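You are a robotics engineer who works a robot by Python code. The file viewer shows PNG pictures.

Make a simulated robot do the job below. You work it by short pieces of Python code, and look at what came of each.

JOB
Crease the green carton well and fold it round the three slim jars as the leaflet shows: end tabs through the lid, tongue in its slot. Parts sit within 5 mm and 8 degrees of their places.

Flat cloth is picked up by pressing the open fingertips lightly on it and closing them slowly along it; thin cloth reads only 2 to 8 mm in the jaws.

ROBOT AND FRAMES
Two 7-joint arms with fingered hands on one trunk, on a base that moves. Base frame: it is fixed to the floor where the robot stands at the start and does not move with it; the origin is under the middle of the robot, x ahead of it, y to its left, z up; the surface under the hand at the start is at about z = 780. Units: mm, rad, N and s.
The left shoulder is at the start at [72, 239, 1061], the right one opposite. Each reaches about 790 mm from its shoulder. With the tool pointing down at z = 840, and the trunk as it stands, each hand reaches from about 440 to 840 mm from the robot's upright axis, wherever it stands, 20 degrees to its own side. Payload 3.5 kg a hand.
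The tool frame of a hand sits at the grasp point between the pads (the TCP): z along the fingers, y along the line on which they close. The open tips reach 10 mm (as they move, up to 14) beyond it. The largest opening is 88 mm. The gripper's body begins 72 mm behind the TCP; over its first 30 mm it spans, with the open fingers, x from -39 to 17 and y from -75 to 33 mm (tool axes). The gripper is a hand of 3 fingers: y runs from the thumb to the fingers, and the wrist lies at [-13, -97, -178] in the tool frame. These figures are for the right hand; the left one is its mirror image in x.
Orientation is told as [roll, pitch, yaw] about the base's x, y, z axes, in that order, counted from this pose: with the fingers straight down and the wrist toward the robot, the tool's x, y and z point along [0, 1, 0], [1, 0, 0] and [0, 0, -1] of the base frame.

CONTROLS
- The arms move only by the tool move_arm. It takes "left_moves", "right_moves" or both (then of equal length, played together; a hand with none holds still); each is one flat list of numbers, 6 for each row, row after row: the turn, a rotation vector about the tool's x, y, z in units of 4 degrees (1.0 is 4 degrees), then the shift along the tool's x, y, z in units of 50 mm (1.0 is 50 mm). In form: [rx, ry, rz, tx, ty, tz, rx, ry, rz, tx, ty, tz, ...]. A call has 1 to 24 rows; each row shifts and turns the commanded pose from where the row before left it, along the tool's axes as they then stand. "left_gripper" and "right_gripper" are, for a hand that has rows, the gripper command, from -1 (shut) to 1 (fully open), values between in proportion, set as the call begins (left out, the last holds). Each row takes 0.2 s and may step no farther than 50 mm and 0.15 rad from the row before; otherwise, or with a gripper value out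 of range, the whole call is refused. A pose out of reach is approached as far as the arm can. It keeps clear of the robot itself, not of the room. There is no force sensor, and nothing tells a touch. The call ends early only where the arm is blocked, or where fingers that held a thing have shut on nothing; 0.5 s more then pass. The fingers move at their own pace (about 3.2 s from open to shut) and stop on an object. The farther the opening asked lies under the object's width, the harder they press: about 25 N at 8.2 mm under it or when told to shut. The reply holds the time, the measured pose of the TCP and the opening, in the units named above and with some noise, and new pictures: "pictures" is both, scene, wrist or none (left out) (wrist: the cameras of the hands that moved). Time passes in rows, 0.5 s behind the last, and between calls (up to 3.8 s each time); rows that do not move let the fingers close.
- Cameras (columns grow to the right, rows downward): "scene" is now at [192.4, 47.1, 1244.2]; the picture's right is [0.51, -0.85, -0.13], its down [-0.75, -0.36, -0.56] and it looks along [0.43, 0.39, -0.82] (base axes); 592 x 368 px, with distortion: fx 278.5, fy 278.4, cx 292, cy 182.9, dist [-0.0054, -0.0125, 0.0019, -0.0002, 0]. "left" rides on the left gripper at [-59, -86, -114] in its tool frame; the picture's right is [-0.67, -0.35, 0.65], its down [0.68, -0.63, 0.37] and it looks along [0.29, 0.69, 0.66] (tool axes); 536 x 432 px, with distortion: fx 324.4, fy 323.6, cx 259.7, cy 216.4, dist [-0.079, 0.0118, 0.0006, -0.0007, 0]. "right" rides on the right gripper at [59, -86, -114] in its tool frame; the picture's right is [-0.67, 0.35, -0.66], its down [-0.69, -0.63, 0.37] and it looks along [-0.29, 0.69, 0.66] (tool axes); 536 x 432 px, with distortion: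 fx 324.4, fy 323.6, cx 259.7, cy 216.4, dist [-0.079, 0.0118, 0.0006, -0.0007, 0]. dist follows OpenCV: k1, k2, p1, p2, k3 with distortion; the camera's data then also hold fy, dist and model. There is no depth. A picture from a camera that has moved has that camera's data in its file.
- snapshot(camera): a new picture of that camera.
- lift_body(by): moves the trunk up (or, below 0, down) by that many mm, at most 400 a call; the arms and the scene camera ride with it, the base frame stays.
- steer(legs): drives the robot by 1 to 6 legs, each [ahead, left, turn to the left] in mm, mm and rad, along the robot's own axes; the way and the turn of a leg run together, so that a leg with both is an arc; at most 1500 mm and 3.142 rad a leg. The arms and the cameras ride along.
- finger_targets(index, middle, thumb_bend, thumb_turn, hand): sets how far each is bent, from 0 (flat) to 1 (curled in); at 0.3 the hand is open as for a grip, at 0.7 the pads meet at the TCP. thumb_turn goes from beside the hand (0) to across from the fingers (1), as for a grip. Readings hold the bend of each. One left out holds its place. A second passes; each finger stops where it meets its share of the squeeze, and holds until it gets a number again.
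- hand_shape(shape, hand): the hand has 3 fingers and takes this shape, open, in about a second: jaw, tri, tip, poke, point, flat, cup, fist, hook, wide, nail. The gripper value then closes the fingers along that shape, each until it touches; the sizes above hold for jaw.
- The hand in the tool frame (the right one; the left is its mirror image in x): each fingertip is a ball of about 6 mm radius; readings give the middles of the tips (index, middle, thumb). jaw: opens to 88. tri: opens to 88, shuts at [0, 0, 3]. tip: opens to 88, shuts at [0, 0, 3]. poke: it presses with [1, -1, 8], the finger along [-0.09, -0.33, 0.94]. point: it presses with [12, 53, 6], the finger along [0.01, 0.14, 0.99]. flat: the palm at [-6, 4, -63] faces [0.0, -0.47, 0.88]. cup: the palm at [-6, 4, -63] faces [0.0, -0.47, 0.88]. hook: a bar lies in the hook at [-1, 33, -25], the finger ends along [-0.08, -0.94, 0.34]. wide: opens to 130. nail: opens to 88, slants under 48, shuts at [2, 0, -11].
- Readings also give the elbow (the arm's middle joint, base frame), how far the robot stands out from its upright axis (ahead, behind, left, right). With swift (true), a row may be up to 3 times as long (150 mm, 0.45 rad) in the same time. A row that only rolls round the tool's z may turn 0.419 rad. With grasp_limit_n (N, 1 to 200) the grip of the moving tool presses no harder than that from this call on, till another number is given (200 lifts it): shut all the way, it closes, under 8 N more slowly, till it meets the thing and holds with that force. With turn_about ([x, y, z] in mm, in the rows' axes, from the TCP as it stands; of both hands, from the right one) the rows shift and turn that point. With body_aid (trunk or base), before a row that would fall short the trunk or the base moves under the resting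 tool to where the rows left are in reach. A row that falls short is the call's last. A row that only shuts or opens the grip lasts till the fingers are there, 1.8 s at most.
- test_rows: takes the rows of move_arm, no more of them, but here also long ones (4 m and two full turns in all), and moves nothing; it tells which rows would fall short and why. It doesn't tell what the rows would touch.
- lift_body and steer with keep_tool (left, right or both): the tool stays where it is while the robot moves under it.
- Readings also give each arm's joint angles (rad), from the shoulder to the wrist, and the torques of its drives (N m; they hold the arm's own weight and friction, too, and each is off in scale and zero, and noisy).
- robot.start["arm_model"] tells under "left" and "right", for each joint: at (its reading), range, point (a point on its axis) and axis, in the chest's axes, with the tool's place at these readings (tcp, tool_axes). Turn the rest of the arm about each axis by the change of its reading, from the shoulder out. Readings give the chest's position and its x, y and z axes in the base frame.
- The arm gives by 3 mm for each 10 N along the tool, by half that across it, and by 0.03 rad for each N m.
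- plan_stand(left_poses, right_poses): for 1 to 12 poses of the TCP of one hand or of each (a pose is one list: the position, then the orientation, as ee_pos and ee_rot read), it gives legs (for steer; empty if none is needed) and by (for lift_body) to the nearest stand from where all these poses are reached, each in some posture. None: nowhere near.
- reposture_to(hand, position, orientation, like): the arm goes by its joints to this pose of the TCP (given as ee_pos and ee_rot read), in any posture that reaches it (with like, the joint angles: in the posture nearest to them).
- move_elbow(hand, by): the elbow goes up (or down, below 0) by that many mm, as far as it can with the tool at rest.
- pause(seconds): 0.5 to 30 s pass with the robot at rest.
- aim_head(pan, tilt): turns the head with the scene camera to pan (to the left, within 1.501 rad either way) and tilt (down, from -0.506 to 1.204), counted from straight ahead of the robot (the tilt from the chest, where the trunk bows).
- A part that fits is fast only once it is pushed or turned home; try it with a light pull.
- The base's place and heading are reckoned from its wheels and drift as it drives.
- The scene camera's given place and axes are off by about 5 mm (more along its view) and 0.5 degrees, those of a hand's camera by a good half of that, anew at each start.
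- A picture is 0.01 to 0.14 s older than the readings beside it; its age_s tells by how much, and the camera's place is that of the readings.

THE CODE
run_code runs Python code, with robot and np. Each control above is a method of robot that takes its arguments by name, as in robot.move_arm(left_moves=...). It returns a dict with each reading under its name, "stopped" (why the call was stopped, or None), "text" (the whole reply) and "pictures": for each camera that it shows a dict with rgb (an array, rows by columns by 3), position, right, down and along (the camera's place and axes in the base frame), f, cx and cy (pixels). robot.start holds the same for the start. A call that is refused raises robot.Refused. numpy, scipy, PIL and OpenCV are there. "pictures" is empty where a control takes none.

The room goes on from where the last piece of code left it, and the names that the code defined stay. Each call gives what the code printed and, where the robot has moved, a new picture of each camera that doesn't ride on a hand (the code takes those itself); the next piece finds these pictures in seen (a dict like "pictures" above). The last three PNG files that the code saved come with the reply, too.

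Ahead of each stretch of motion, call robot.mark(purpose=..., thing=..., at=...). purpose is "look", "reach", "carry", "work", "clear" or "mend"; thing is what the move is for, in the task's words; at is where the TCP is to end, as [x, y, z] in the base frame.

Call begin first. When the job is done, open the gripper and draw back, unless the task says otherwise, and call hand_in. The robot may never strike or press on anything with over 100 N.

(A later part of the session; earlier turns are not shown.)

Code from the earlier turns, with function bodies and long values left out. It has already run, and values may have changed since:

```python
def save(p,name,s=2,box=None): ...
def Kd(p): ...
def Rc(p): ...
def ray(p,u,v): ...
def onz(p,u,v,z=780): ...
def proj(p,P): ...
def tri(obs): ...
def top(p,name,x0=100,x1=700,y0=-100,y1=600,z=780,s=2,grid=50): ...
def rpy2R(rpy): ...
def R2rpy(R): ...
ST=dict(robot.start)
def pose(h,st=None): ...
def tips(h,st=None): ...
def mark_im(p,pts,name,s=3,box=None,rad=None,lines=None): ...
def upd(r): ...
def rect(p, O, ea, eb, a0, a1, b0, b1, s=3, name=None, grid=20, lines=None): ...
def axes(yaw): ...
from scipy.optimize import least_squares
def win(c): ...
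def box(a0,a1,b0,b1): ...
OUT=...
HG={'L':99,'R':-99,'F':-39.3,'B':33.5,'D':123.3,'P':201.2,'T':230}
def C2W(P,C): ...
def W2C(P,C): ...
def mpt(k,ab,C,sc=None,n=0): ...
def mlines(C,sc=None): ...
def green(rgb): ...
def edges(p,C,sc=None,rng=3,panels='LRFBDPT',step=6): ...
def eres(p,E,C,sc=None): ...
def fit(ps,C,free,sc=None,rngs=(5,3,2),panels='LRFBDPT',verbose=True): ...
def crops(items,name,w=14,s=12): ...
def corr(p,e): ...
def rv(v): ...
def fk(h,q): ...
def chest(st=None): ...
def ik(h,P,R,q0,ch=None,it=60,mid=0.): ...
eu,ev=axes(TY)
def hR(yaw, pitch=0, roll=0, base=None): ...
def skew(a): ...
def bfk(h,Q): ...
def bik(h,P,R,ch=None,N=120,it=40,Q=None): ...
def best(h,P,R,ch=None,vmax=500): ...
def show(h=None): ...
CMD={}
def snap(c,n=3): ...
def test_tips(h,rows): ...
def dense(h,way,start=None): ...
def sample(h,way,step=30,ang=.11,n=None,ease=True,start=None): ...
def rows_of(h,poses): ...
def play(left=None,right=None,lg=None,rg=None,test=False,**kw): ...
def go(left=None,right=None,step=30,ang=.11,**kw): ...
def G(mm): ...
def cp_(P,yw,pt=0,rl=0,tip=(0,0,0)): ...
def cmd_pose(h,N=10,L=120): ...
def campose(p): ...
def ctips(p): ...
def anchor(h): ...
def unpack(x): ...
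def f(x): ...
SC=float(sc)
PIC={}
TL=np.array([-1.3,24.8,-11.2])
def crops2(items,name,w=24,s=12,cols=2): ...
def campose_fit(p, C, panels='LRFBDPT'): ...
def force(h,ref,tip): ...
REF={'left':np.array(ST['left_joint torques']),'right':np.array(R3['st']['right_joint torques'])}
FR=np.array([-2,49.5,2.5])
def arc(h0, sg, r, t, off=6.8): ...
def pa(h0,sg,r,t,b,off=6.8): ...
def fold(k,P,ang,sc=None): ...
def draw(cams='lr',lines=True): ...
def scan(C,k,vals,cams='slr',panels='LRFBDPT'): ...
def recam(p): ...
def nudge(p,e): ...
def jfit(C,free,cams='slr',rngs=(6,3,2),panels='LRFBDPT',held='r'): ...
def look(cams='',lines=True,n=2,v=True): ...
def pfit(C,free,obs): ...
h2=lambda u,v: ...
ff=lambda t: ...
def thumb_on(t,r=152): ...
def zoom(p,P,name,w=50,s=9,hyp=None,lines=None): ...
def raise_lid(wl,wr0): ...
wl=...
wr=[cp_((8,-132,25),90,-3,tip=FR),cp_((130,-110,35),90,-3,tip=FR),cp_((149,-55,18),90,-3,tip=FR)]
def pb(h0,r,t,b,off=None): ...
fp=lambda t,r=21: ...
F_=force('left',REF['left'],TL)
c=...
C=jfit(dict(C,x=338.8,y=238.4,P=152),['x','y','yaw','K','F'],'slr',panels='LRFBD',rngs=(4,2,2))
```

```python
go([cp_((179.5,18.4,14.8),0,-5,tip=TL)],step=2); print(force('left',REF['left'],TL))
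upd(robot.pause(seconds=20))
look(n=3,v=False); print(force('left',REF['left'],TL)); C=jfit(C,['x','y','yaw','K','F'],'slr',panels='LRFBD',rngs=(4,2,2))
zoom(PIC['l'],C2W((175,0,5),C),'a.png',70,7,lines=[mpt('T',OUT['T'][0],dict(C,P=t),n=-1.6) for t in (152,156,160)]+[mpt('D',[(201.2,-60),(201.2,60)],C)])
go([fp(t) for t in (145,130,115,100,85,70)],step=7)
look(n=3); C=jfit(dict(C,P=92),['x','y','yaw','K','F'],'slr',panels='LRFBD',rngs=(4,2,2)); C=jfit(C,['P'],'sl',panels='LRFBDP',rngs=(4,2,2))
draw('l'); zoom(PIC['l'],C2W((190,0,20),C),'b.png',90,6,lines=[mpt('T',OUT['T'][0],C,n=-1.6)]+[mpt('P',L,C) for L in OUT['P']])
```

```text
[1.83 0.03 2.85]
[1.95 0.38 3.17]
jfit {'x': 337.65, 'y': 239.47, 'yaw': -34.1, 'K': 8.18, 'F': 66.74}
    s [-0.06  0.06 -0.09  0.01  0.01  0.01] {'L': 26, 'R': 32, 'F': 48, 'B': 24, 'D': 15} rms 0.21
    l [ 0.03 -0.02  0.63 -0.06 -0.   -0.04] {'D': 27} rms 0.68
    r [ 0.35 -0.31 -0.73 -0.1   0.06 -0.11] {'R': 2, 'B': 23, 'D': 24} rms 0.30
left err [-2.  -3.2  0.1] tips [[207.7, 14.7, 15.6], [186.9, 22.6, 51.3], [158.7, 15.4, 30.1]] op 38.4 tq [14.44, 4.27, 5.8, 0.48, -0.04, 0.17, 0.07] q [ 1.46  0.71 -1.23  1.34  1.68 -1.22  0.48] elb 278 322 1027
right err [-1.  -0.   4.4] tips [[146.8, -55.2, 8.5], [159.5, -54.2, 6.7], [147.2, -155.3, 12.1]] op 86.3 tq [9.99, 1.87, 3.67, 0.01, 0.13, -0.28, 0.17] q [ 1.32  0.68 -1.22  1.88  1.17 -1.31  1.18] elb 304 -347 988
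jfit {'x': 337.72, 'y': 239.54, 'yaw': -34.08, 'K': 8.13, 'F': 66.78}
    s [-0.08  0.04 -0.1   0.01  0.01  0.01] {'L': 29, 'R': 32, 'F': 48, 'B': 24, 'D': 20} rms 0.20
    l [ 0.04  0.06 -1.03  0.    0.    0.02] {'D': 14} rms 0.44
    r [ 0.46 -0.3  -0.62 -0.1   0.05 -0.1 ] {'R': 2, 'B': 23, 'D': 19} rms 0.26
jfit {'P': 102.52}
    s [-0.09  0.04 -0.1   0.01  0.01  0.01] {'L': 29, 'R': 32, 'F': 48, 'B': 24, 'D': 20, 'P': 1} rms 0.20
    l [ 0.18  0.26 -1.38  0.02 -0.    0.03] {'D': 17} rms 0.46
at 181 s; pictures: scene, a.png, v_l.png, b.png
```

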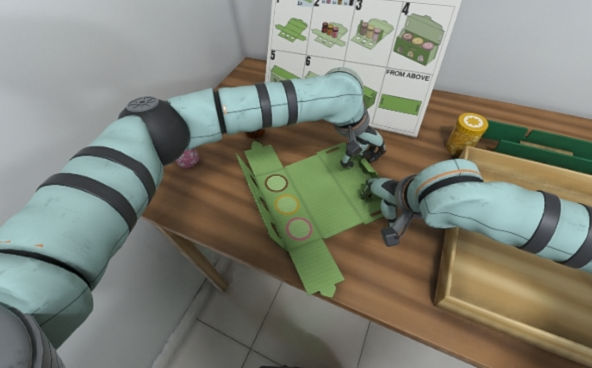

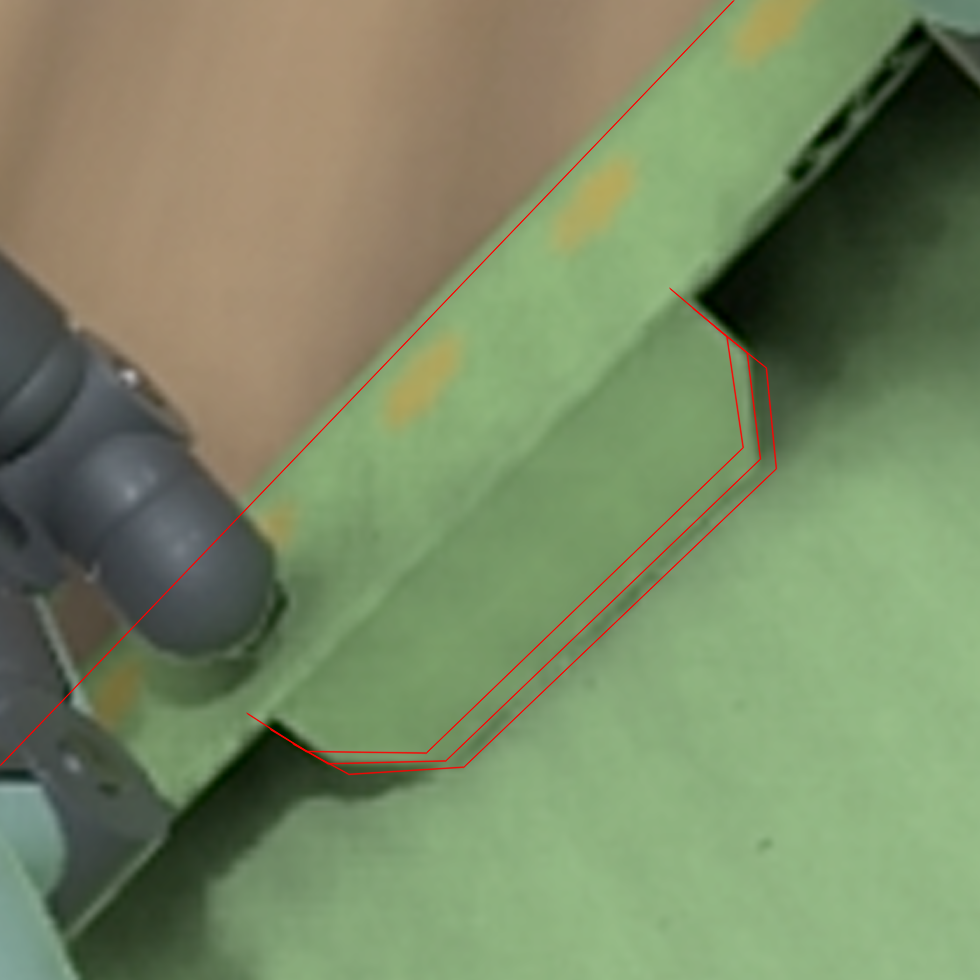

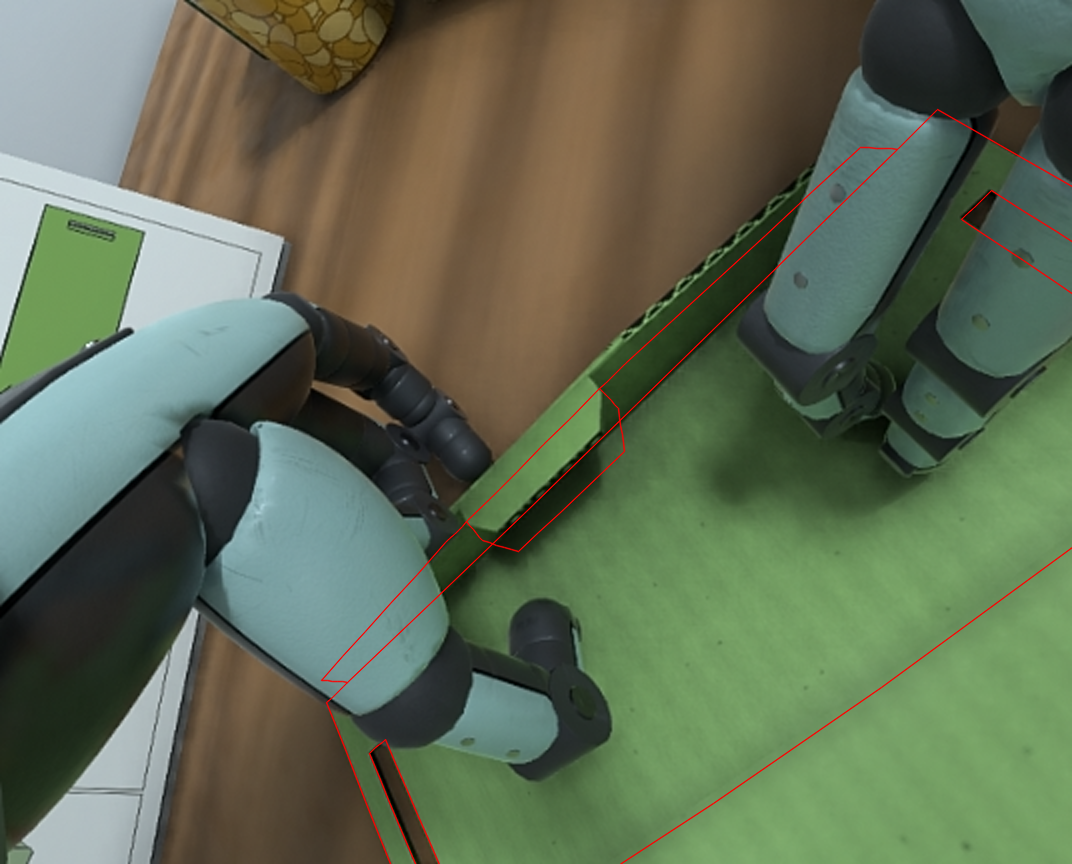

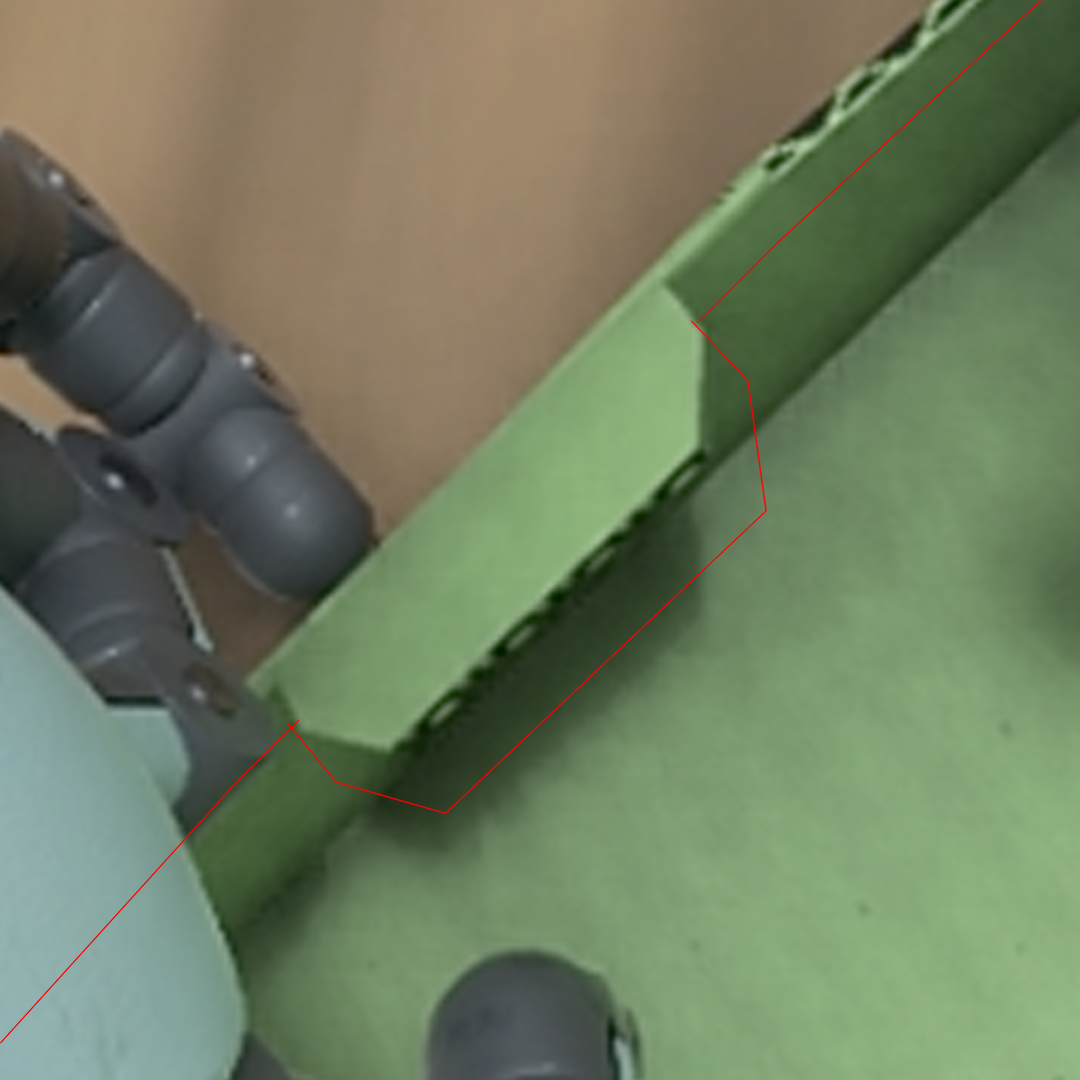

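```python
def zuv(p,P,w,s,x,y): return proj(p,P)[0]-w+np.array([x,y])/s
p=PIC['l']; Pc=C2W((190,0,20),C)
def f(x):
    c=dict(C,P=x[0],T=x[1])
    return np.r_[proj(p,mpt('T',(242.5,-15.7),c,n=-1.6))[0]-zuv(p,Pc,90,6,700,447),proj(p,mpt('T',(242.5,15.7),c,n=-1.6))[0]-zuv(p,Pc,90,6,390,750),proj(p,mpt('T',(230,-20.7),c,n=-.8))[0]-zuv(p,Pc,90,6,665,284)]
s=least_squares(f,[92,92]); print(s.x,s.fun)
C.update(P=float(s.x[0]),T=float(s.x[1]))
```

```text
[93.94 88.75] [ 0.41  1.17 -1.14  2.19 -2.   -1.6 ]
at 181 s; pictures: none, as the robot has not moved
```

```python
robot.mark(purpose='reach',thing='lid of the green carton',at=list(cp_((187,99,7),20,-20,tip=TL)[0]))
wl=[cp_((216,22,30),3,-15,tip=TL),cp_((215,45,72),10,-15,tip=TL),cp_((212,118,62),20,-18,tip=TL)]
wr=[cp_((148,-60,22),90,-3,tip=FR),cp_((40,-128,30),90,-3,tip=FR),cp_((5,-130,16),90,-3,tip=FR)]
wl2=[cp_((209,118,10),20,-20,tip=TL),cp_((204,113,7),20,-20,tip=TL),cp_((186.5,99,7),20,-20,tip=TL)]
if go(wl+wl2,wr,test=True):
    go(wl,wr,step=25); go(None,[cp_((4,-130,3),90,-3,tip=FR)],step=6)
    look(); C=jfit(dict(C,K=0,B=6),['x','y','yaw','B','F'],'slr',panels='LRFBD'); draw('ls')
    print(W2C(mpt('D',(201.2,110),C),C))
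```

```text
9 rows: ['every row is in reach']
left err [ 0.6 -4.   0.5] tips [[212.6, 113.7, 60.8], [193.3, 115.1, 98.2], [167.5, 98.4, 79.4]] op 38.4 tq [15.91, 4.44, 4.83, -0.18, 0.03, 0.04, 0.03] q [ 1.58  0.66 -1.22  0.97  1.83 -1.41  0.58] elb 288 297 1061
right err [0.1 1.2 2.9] tips [[-1.7, -129.2, 7.6], [12.6, -128.0, 6.1], [1.8, -229.1, 12.2]] op 86.1 tq [8.01, 0.64, 3.12, 1.49, 0.31, 0.09, 0.23] q [ 1.34  0.46 -1.38  2.22  1.11 -1.75  1.79] elb 310 -285 968
jfit {'x': 337.67, 'y': 239.38, 'yaw': -34.16, 'B': 9.09, 'F': 66.91}
    s [ 0.12  0.14 -0.05  0.   -0.   -0.01] {'L': 32, 'R': 17, 'F': 76, 'B': 24, 'D': 24} rms 0.20
    l [-1.18 -0.17 -0.01 -0.01  0.07  0.03] {'B': 2, 'D': 20} rms 0.42
    r [ 0.16 -0.67  0.18 -0.16 -0.    0.04] {'L': 26, 'R': 23, 'F': 22, 'B': 12, 'D': 2} rms 0.39
[[193.28 106.79  25.72]]
at 185 s; pictures: scene, v_l.png, v_s.png
```

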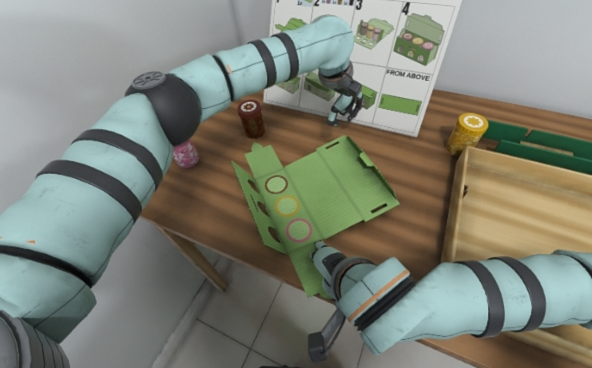

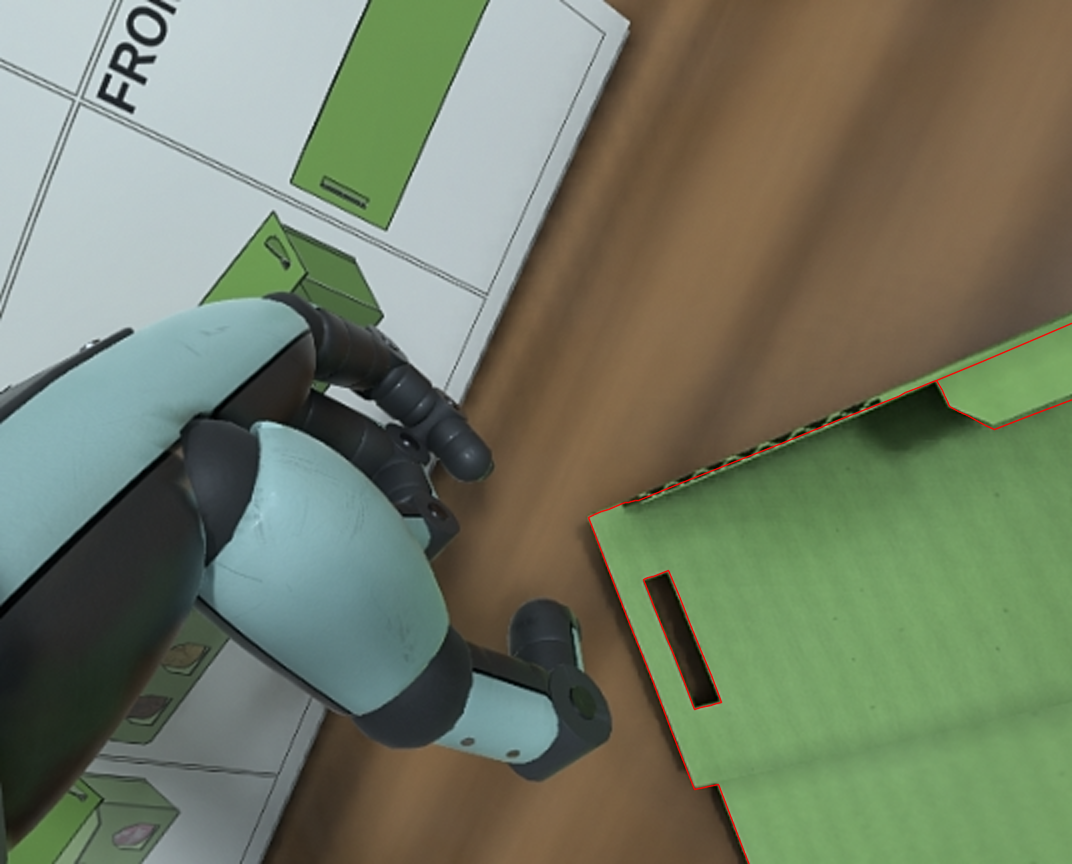

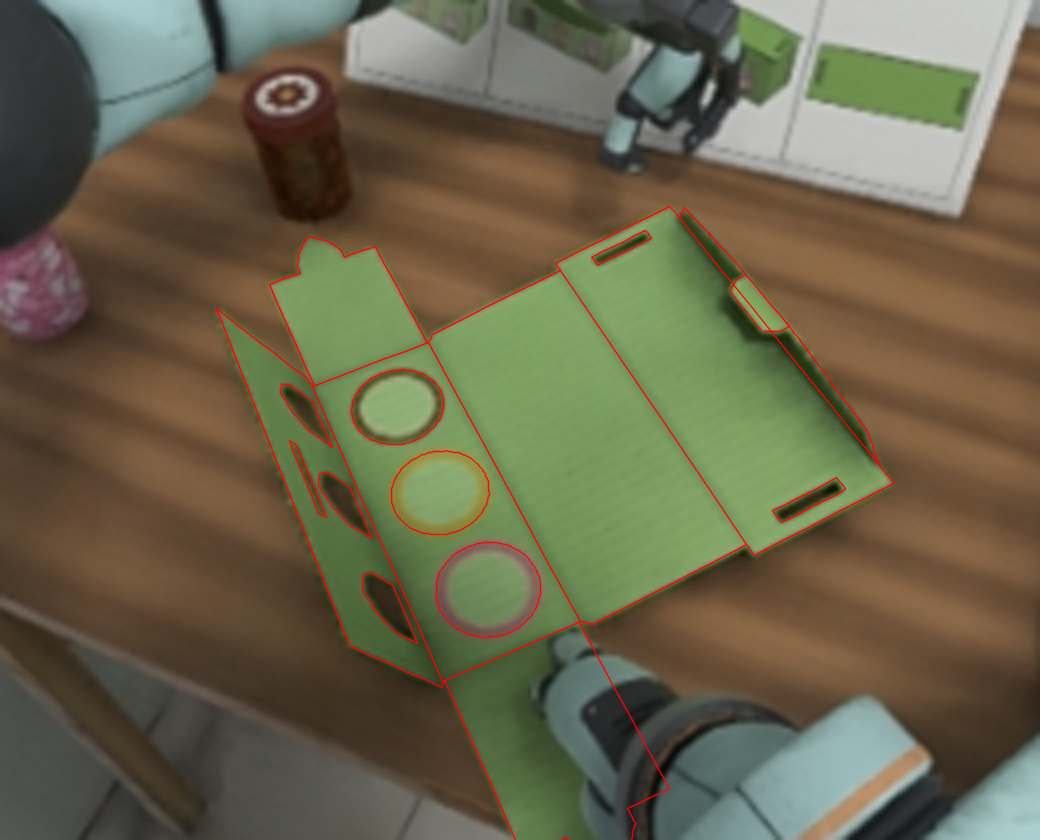

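```python
fb=lambda t,r=153.5,b=98:cp_(pb(32.5,r,t,b,7.6),20,np.interp(t,[10,70,120],[-20,-8,0]),tip=TL)
wl2=[cp_((208,116,16),20,-20,tip=TL),cp_((203,112,12),20,-20,tip=TL),cp_((186,98,12),20,-20,tip=TL)]
wl=[fb(t) for t in range(10,61,10)]; wl3=[fb(t,153) for t in (70,80,90,100,110,117)]
if go(wl2+wl+wl3,test=True):
    go(wl2[:1],step=25); go(wl2[1:],step=8)
    robot.mark(purpose='work',thing='back crease of the green carton',at=list(fb(117)[0]))
    go(wl+wl3,step=20)
    look(); C=scan(dict(C,B=110),'D',range(0,30,3),'slr','DPT'); C=jfit(C,['x','y','yaw','B','D'],'slr',panels='LRFBD',rngs=(8,4,2)); draw('slr')
```

```text
14 rows: ['every row is in reach']
left err [-0.7 -2.   0.9] tips [[-31.4, 96.0, 140.1], [-59.4, 95.1, 170.3], [-78.7, 79.3, 142.4]] op 38.5 tq [6.82, 6.19, 5.37, -1.02, 0.02, 0.13, 0.07] q [ 1.24  1.72 -1.07  2.15  1.68 -0.91  0.66] elb 71 498 1142
right err [-1.1  2.5  3.4] tips [[-2.9, -127.8, 8.2], [10.1, -126.8, 5.9], [0.9, -227.7, 12.5]] op 86.3 tq [8.27, 0.43, 3.28, 0.36, 0.46, -0.1, 0.22] q [ 1.34  0.46 -1.38  2.22  1.1  -1.74  1.78] elb 308 -285 966
scan D 27 17 14
jfit {'x': 336.72, 'y': 236.6, 'yaw': -34.09, 'B': 99.86, 'D': 44.57}
    s [ 0.21  0.25  0.13  0.01 -0.03  0.02] {'L': 7, 'R': 3, 'F': 22, 'B': 6, 'D': 8} rms 1.03
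    l [-0.02 -0.23 -0.12 -0.06 -0.05 -0.12] {'L': 6, 'F': 15} rms 2.20
    r [-2.97 -2.39  3.18 -0.07 -0.31 -1.48] {'L': 8, 'R': 8, 'F': 17, 'B': 1} rms 2.00
at 192 s; pictures: scene, v_s.png, v_l.png, v_r.png
```

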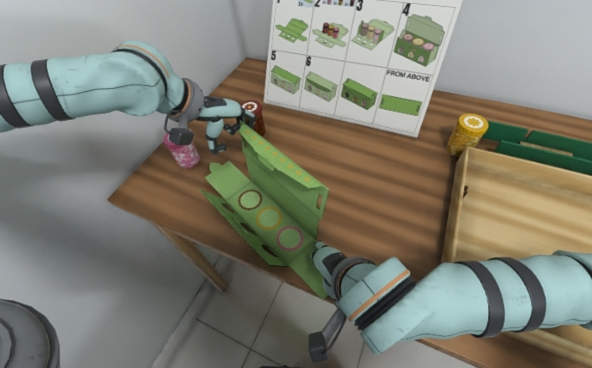

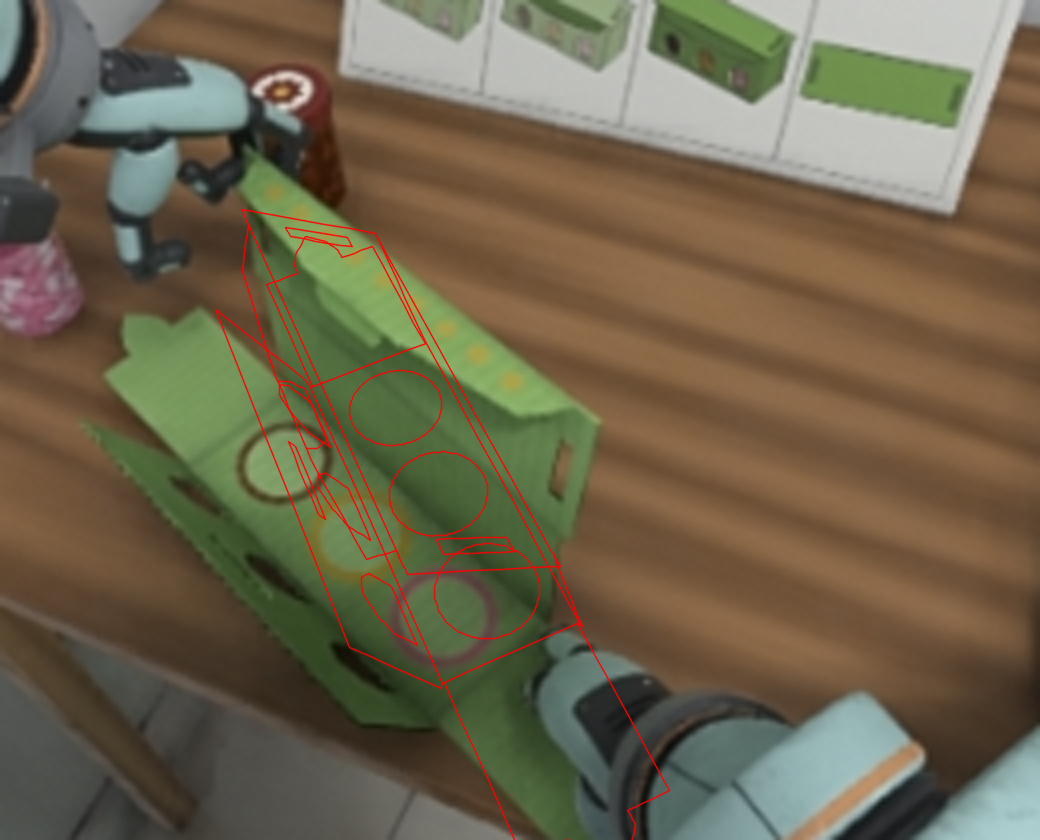

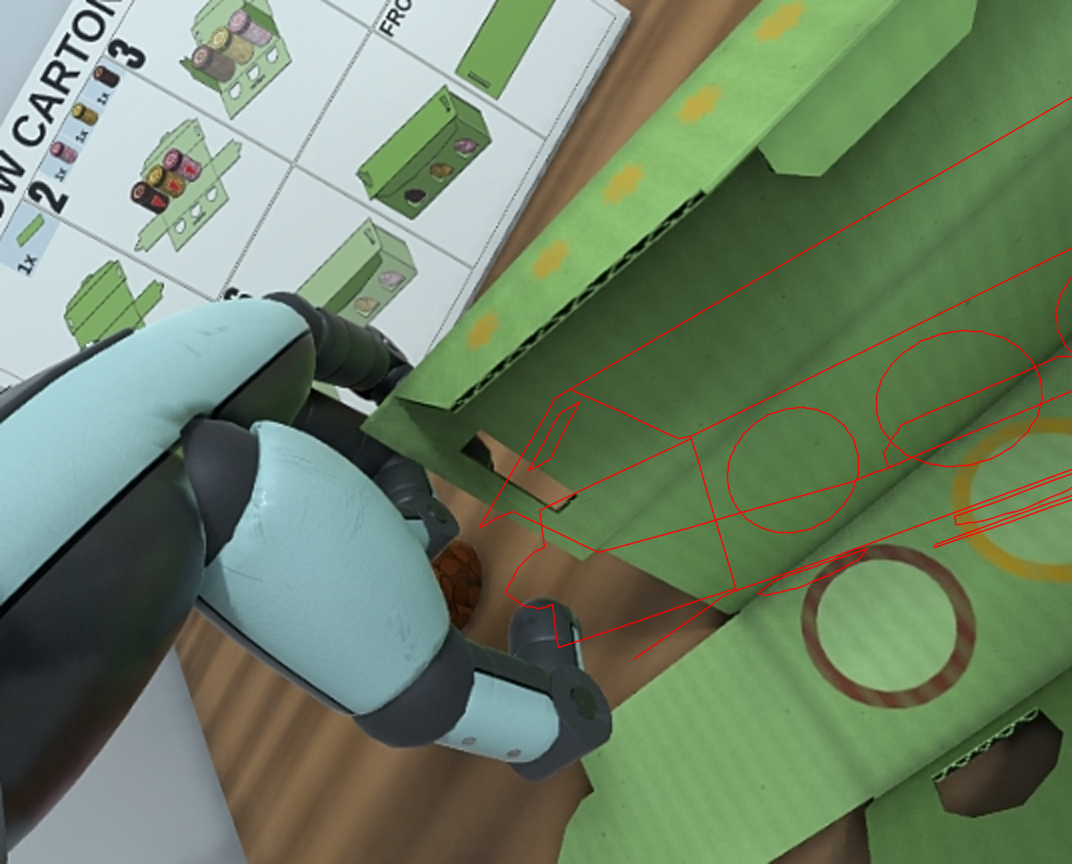

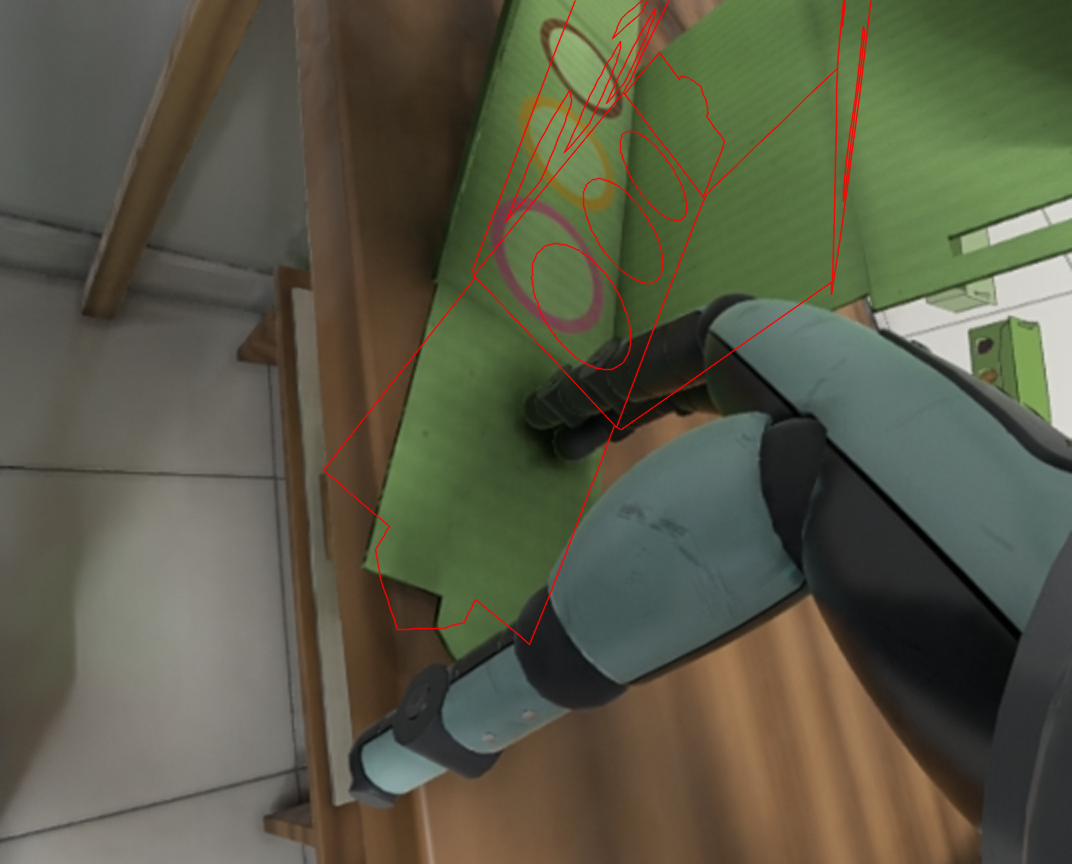

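```python
pl,pr,ps=PIC['l']['base'],PIC['r']['base'],PIC['s']['base']
C=pfit(dict(C,B=80,D=10,yaw=-.2,x=295,y=250),['x','y','yaw','B','D'],[(pr,'R',(-38.3,-188),h2(366,566)),(pr,'R',(-17.6,-188),h2(440,596)),(pr,'O',(0,-63.4),h2(551,263)),(pr,'O',(0,63.4),h2(581,67)),(pl,'O',(0,63.4),h2(888,625)),(pl,'D',(201.2,110),h2(361,429)),(pl,'D',(123.3,110),h2(585,561)),(pr,'D',(123.3,-110),h2(872,307))])
C=jfit(C,['x','y','yaw','B','D','F'],'slr',panels='LRFBD'); draw('sl')
O=np.array([C['x'],C['y'],0]); print(O@eu,O@ev,W2C(CMD['left'][0]+CMD['left'][1]@TL,C),W2C(CMD['right'][0]+CMD['right'][1]@FR,C))
```

```text
pfit {'x': 294.82, 'y': 256.72, 'yaw': -14.32, 'B': 85.23, 'D': -11.74} [-0.5 -0.6  0.4 -1.5 -2.2  2.2 -3.6  6.4 -2.   1.4  2.5  0.2 -1.2  2.2  2.4  1.1]
jfit {'x': 291.14, 'y': 250.09, 'yaw': -14.22, 'B': 86.55, 'D': -9.07, 'F': 65.83}
    s [  0.31   0.28 -11.32  -0.16   0.01   0.01] {'L': 29, 'R': 17, 'F': 63, 'B': 23, 'D': 22} rms 0.39
    l [-1.15 -0.41 -4.24 -1.19  0.53 -0.1 ] {'L': 19, 'F': 13, 'B': 12, 'D': 18} rms 0.83
    r [-0.84 -2.01 -1.71 -1.27  0.21 -0.07] {'L': 9, 'R': 17, 'F': 16, 'B': 10, 'D': 7} rms 0.88
324.194364882997 205.44717264860756 [ 52.77 103.46 139.77] [   7.34 -122.42    3.  ]
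at 192 s; pictures: v_s.png, v_l.png
```

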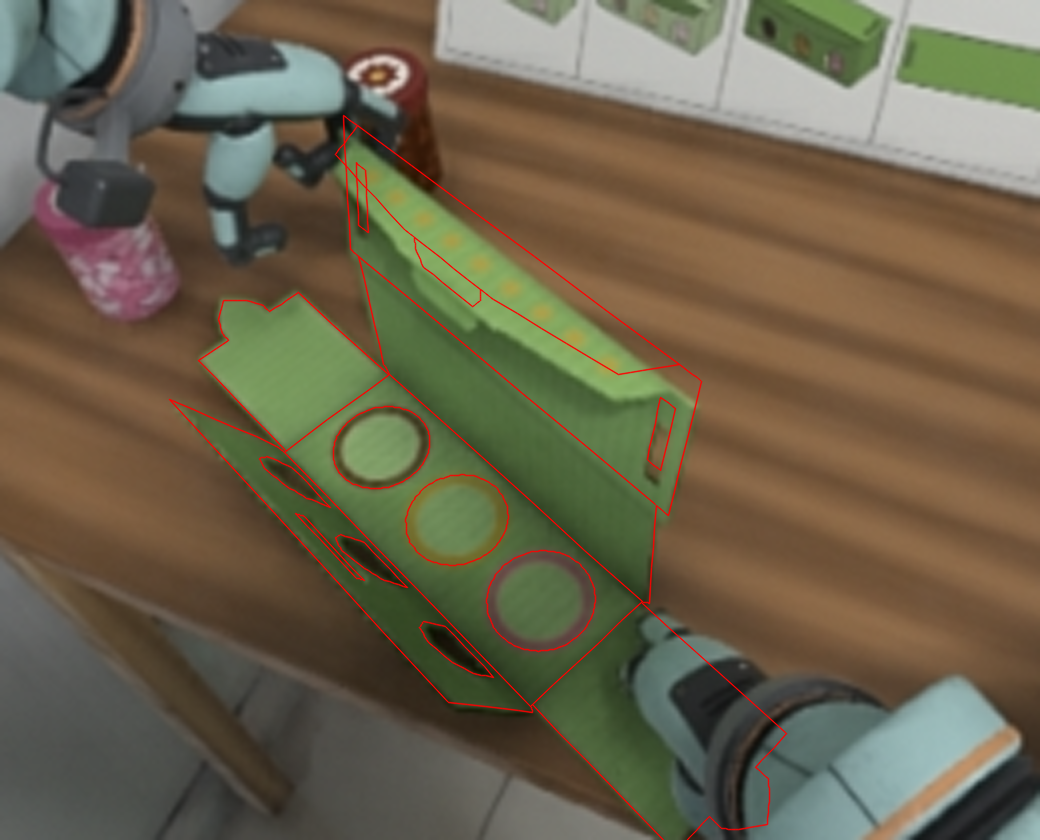

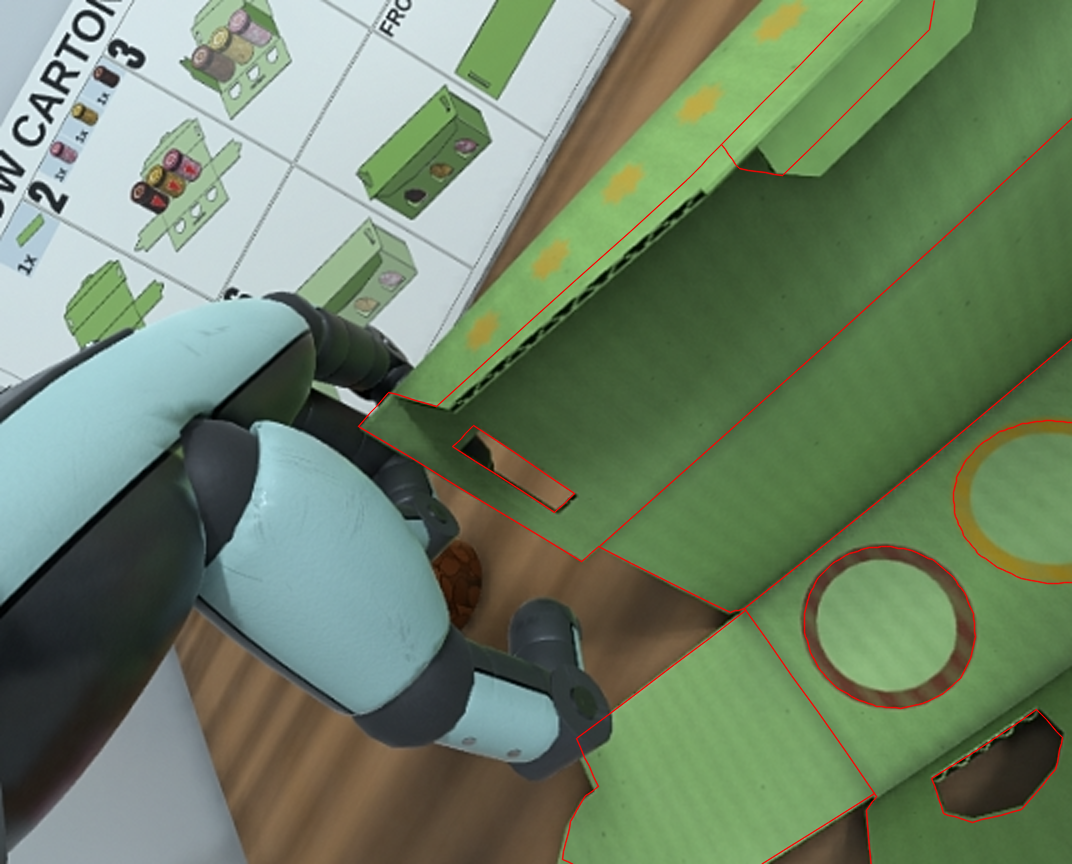

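```python
_fold2=fold
def fold(k,P,ang,sc=None):
    Q=ang.get('Q',0)
    if Q: ang=dict(ang,R=ang.get('R',0)+Q)
    P=_fold2(k,P,ang,sc)
    if Q:
        t=np.radians(Q); h=HG['R']*(sc or SC); d=P[:,1]-h; n=P[:,2].copy()
        P[:,1]=h+d*np.cos(t)-n*np.sin(t); P[:,2]=d*np.sin(t)+n*np.cos(t)
    return P
C=pfit(dict(C,Q=3,L=0,R=0),['x','y','yaw','B','D','Q'],[(pr,'R',(-38.3,-188),h2(366,566)),(pr,'R',(-17.6,-188),h2(440,596)),(pr,'O',(0,-63.4),h2(551,263)),(pr,'O',(0,63.4),h2(581,67)),(pl,'O',(0,63.4),h2(888,625)),(pl,'D',(201.2,110),h2(361,429)),(pl,'D',(123.3,110),h2(585,561)),(pr,'D',(123.3,-110),h2(872,307))])
C=jfit(C,['x','y','yaw','B','D','F','Q','L'],'slr',panels='LRFBD'); draw('s')
print(W2C(ctips(PIC['l']),C)); print(W2C(mpt('D',[(201.2,110),(180,101.6),(180,94),(123.3,110)],C),C))
zoom(PIC['s'],ctips(PIC['l'])[0],'a.png',35,14); zoom(PIC['l'],ctips(PIC['l'])[0],'b.png',70,7)
```

```text
pfit {'x': 294.0, 'y': 256.47, 'yaw': -14.03, 'B': 87.79, 'D': -8.77, 'Q': 2.16} [-1.3  1.2 -0.4  0.  -1.4  1.4  0.2  1.4 -2.5  0.9 -1.1  0.1 -1.   2.2 -0.5  2.2]
jfit {'x': 293.61, 'y': 255.35, 'yaw': -13.96, 'B': 87.17, 'D': -6.74, 'F': 65.71, 'Q': 2.09, 'L': 0.02}
    s [ 0.13  0.03 -0.5   0.01  0.01  0.  ] {'L': 29, 'R': 17, 'F': 64, 'B': 23, 'D': 30} rms 0.41
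    l [-0.95  0.11 -0.35 -0.09  0.03 -0.17] {'L': 21, 'F': 13, 'B': 12, 'D': 18} rms 0.57
    r [ 0.02 -0.3  -0.81 -0.13 -0.04 -0.02] {'L': 9, 'R': 18, 'F': 18, 'B': 11, 'D': 7} rms 0.53
[[ 50.24  96.09 140.09]
 [ 23.7  104.88 170.29]
 [  0.16  96.73 142.39]]
[[ 49.41 100.77 168.92]
 [ 45.99  93.36 148.34]
 [ 45.99  85.98 148.07]
 [ 36.83 103.48  94.4 ]]
at 192 s; pictures: v_s.png, a.png, b.png
```

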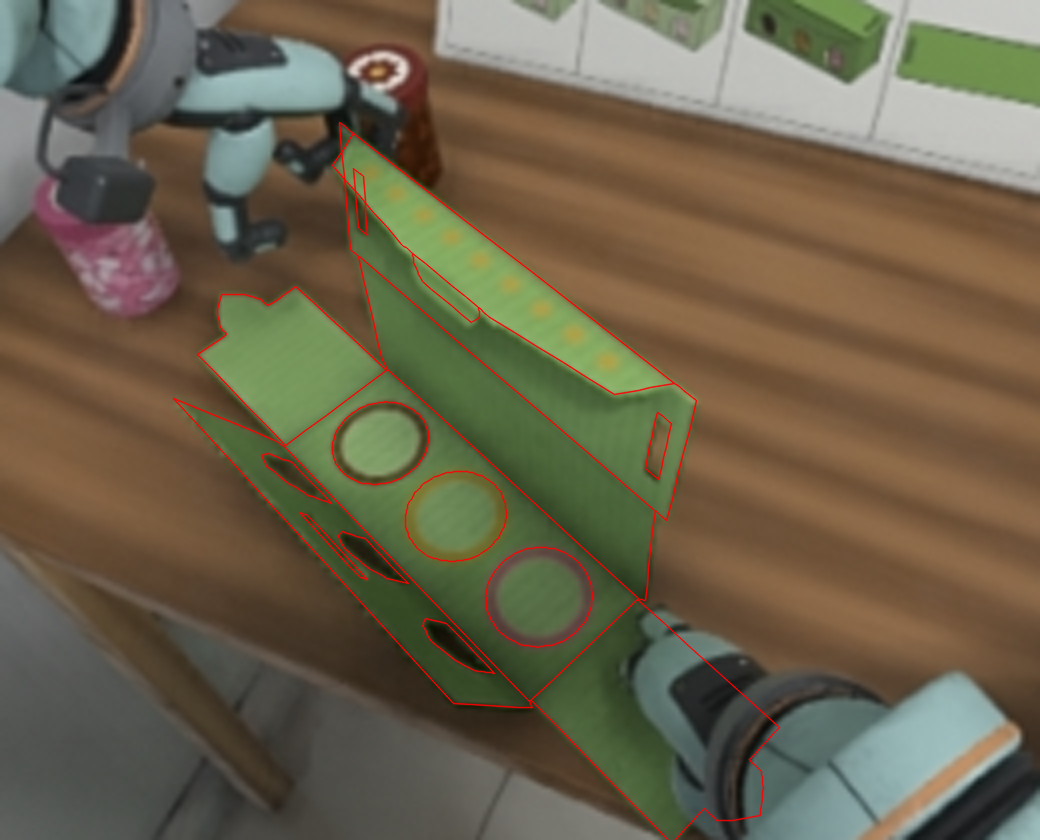

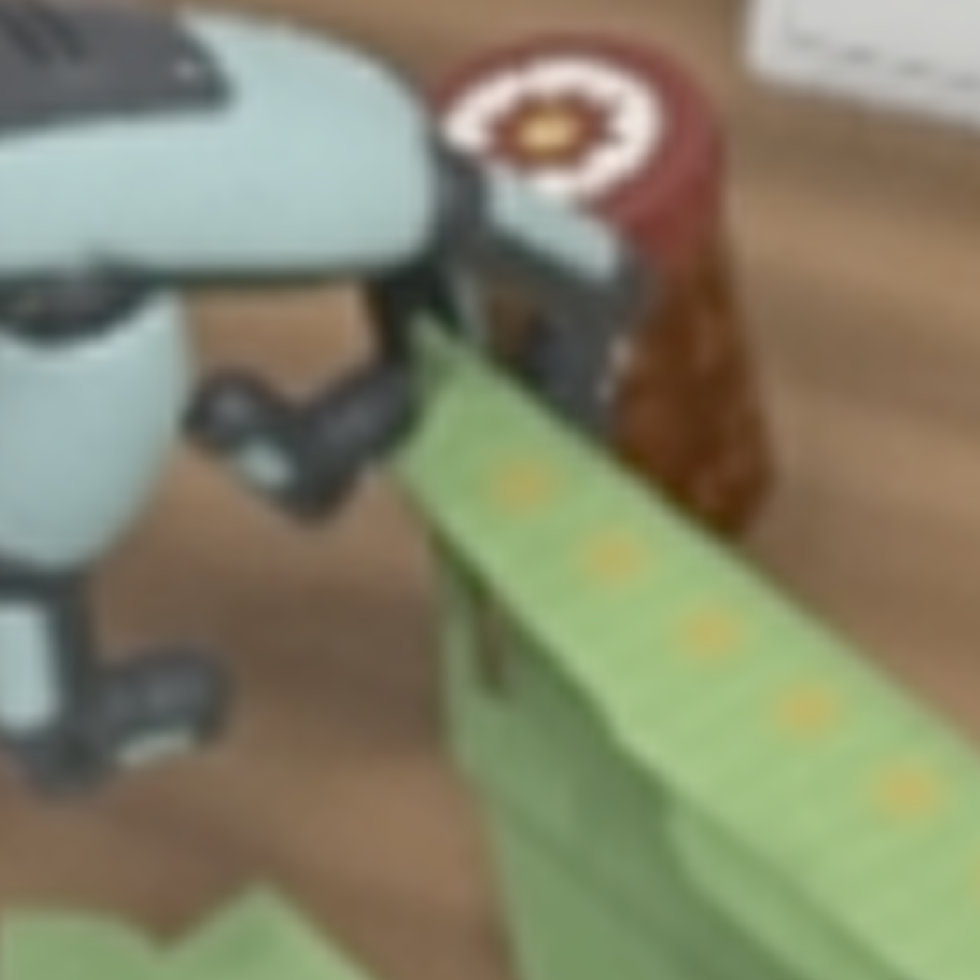

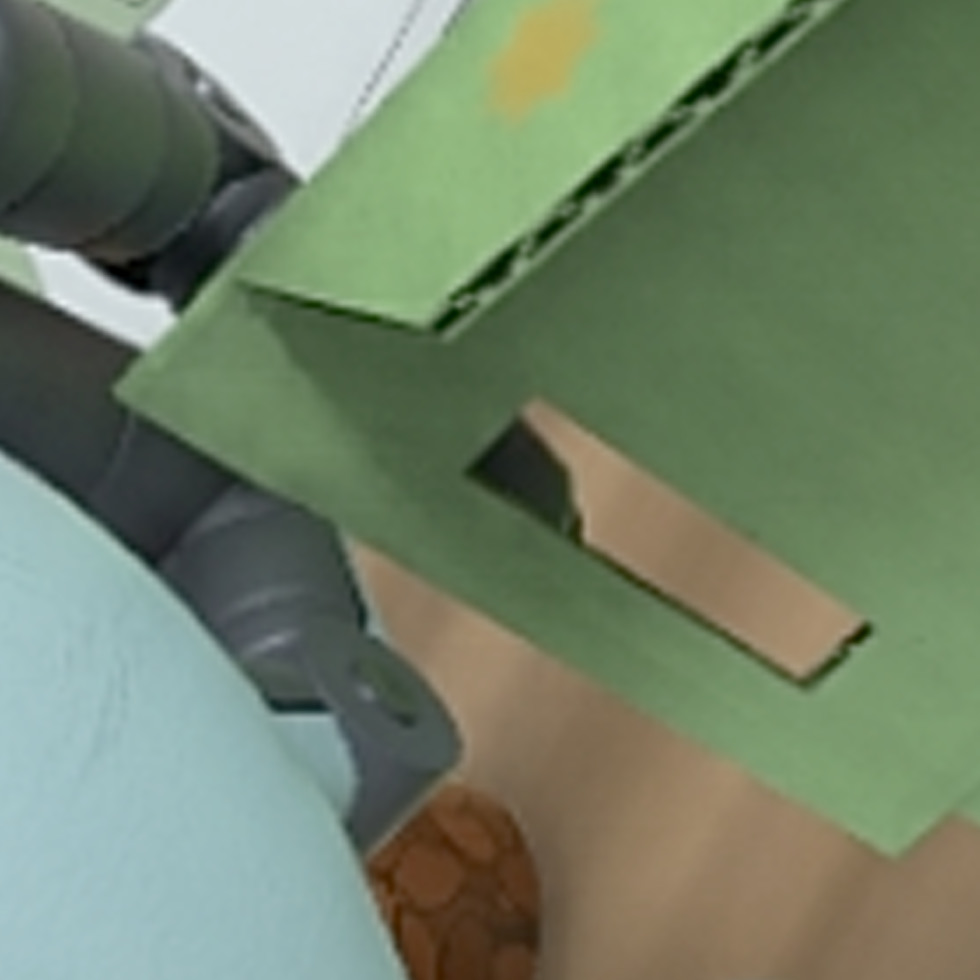

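```python
robot.mark(purpose='mend',thing='lid of the green carton',at=list(cp_((175,110,110),0,-10,tip=TL)[0]))
wl=[cp_((60,101,140),0,0,tip=TL)]+[cp_(pb(32.5,r,t,103,7.6),0,-5,tip=TL) for r,t in ((147,72),(152,62),(154,52),(156,42))]+[cp_((172,108,105),0,-8,tip=TL),cp_((180,100,150),0,-8,tip=TL)]
if go(wl,test=True):
    go(wl,step=15); look()
    C=scan(dict(C,Q=0,D=0,L=0),'B',range(24,70,3),'sl','BDP'); C=jfit(C,['x','y','yaw','B','D','F'],'slr',panels='LRFBD'); draw('sl')
```

```text
8 rows: ['every row is in reach']
left err [-1.9 -3.4 -0.2] tips [[178.0, 97.0, 148.7], [155.0, 105.6, 182.8], [128.2, 97.2, 158.1]] op 38.5 tq [12.02, 5.68, 6.18, -0.51, -0.01, 0.21, 0.05] q [ 1.52  1.24 -1.15  1.61  1.86 -1.29  0.66] elb 200 433 1109
right err [-0.5  2.6  3.1] tips [[-0.5, -123.9, 7.8], [12.1, -127.4, 5.5], [-31.4, -218.9, 12.3]] op 85.8 tq [9.16, 1.39, 3.55, 1.01, 0.34, -0.12, 0.23] q [ 1.34  0.46 -1.38  2.22  1.11 -1.75  1.79] elb 309 -283 965
scan B 27 100 14
jfit {'x': 293.76, 'y': 255.39, 'yaw': -13.99, 'B': 32.75, 'D': -11.37, 'F': 66.02}
    s [ 0.12  0.18 -0.08  0.01 -0.   -0.01] {'L': 31, 'R': 15, 'F': 60, 'B': 24, 'D': 32} rms 0.24
    l [-0.33 -0.15 -0.1  -0.03  0.03  0.03] {'B': 9, 'D': 20} rms 0.24
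    r [-0.38 -1.1  -0.43 -0.13 -0.06  0.04] {'L': 12, 'R': 16, 'F': 30, 'B': 12, 'D': 12} rms 0.34
at 195 s; pictures: scene, v_s.png, v_l.png
```

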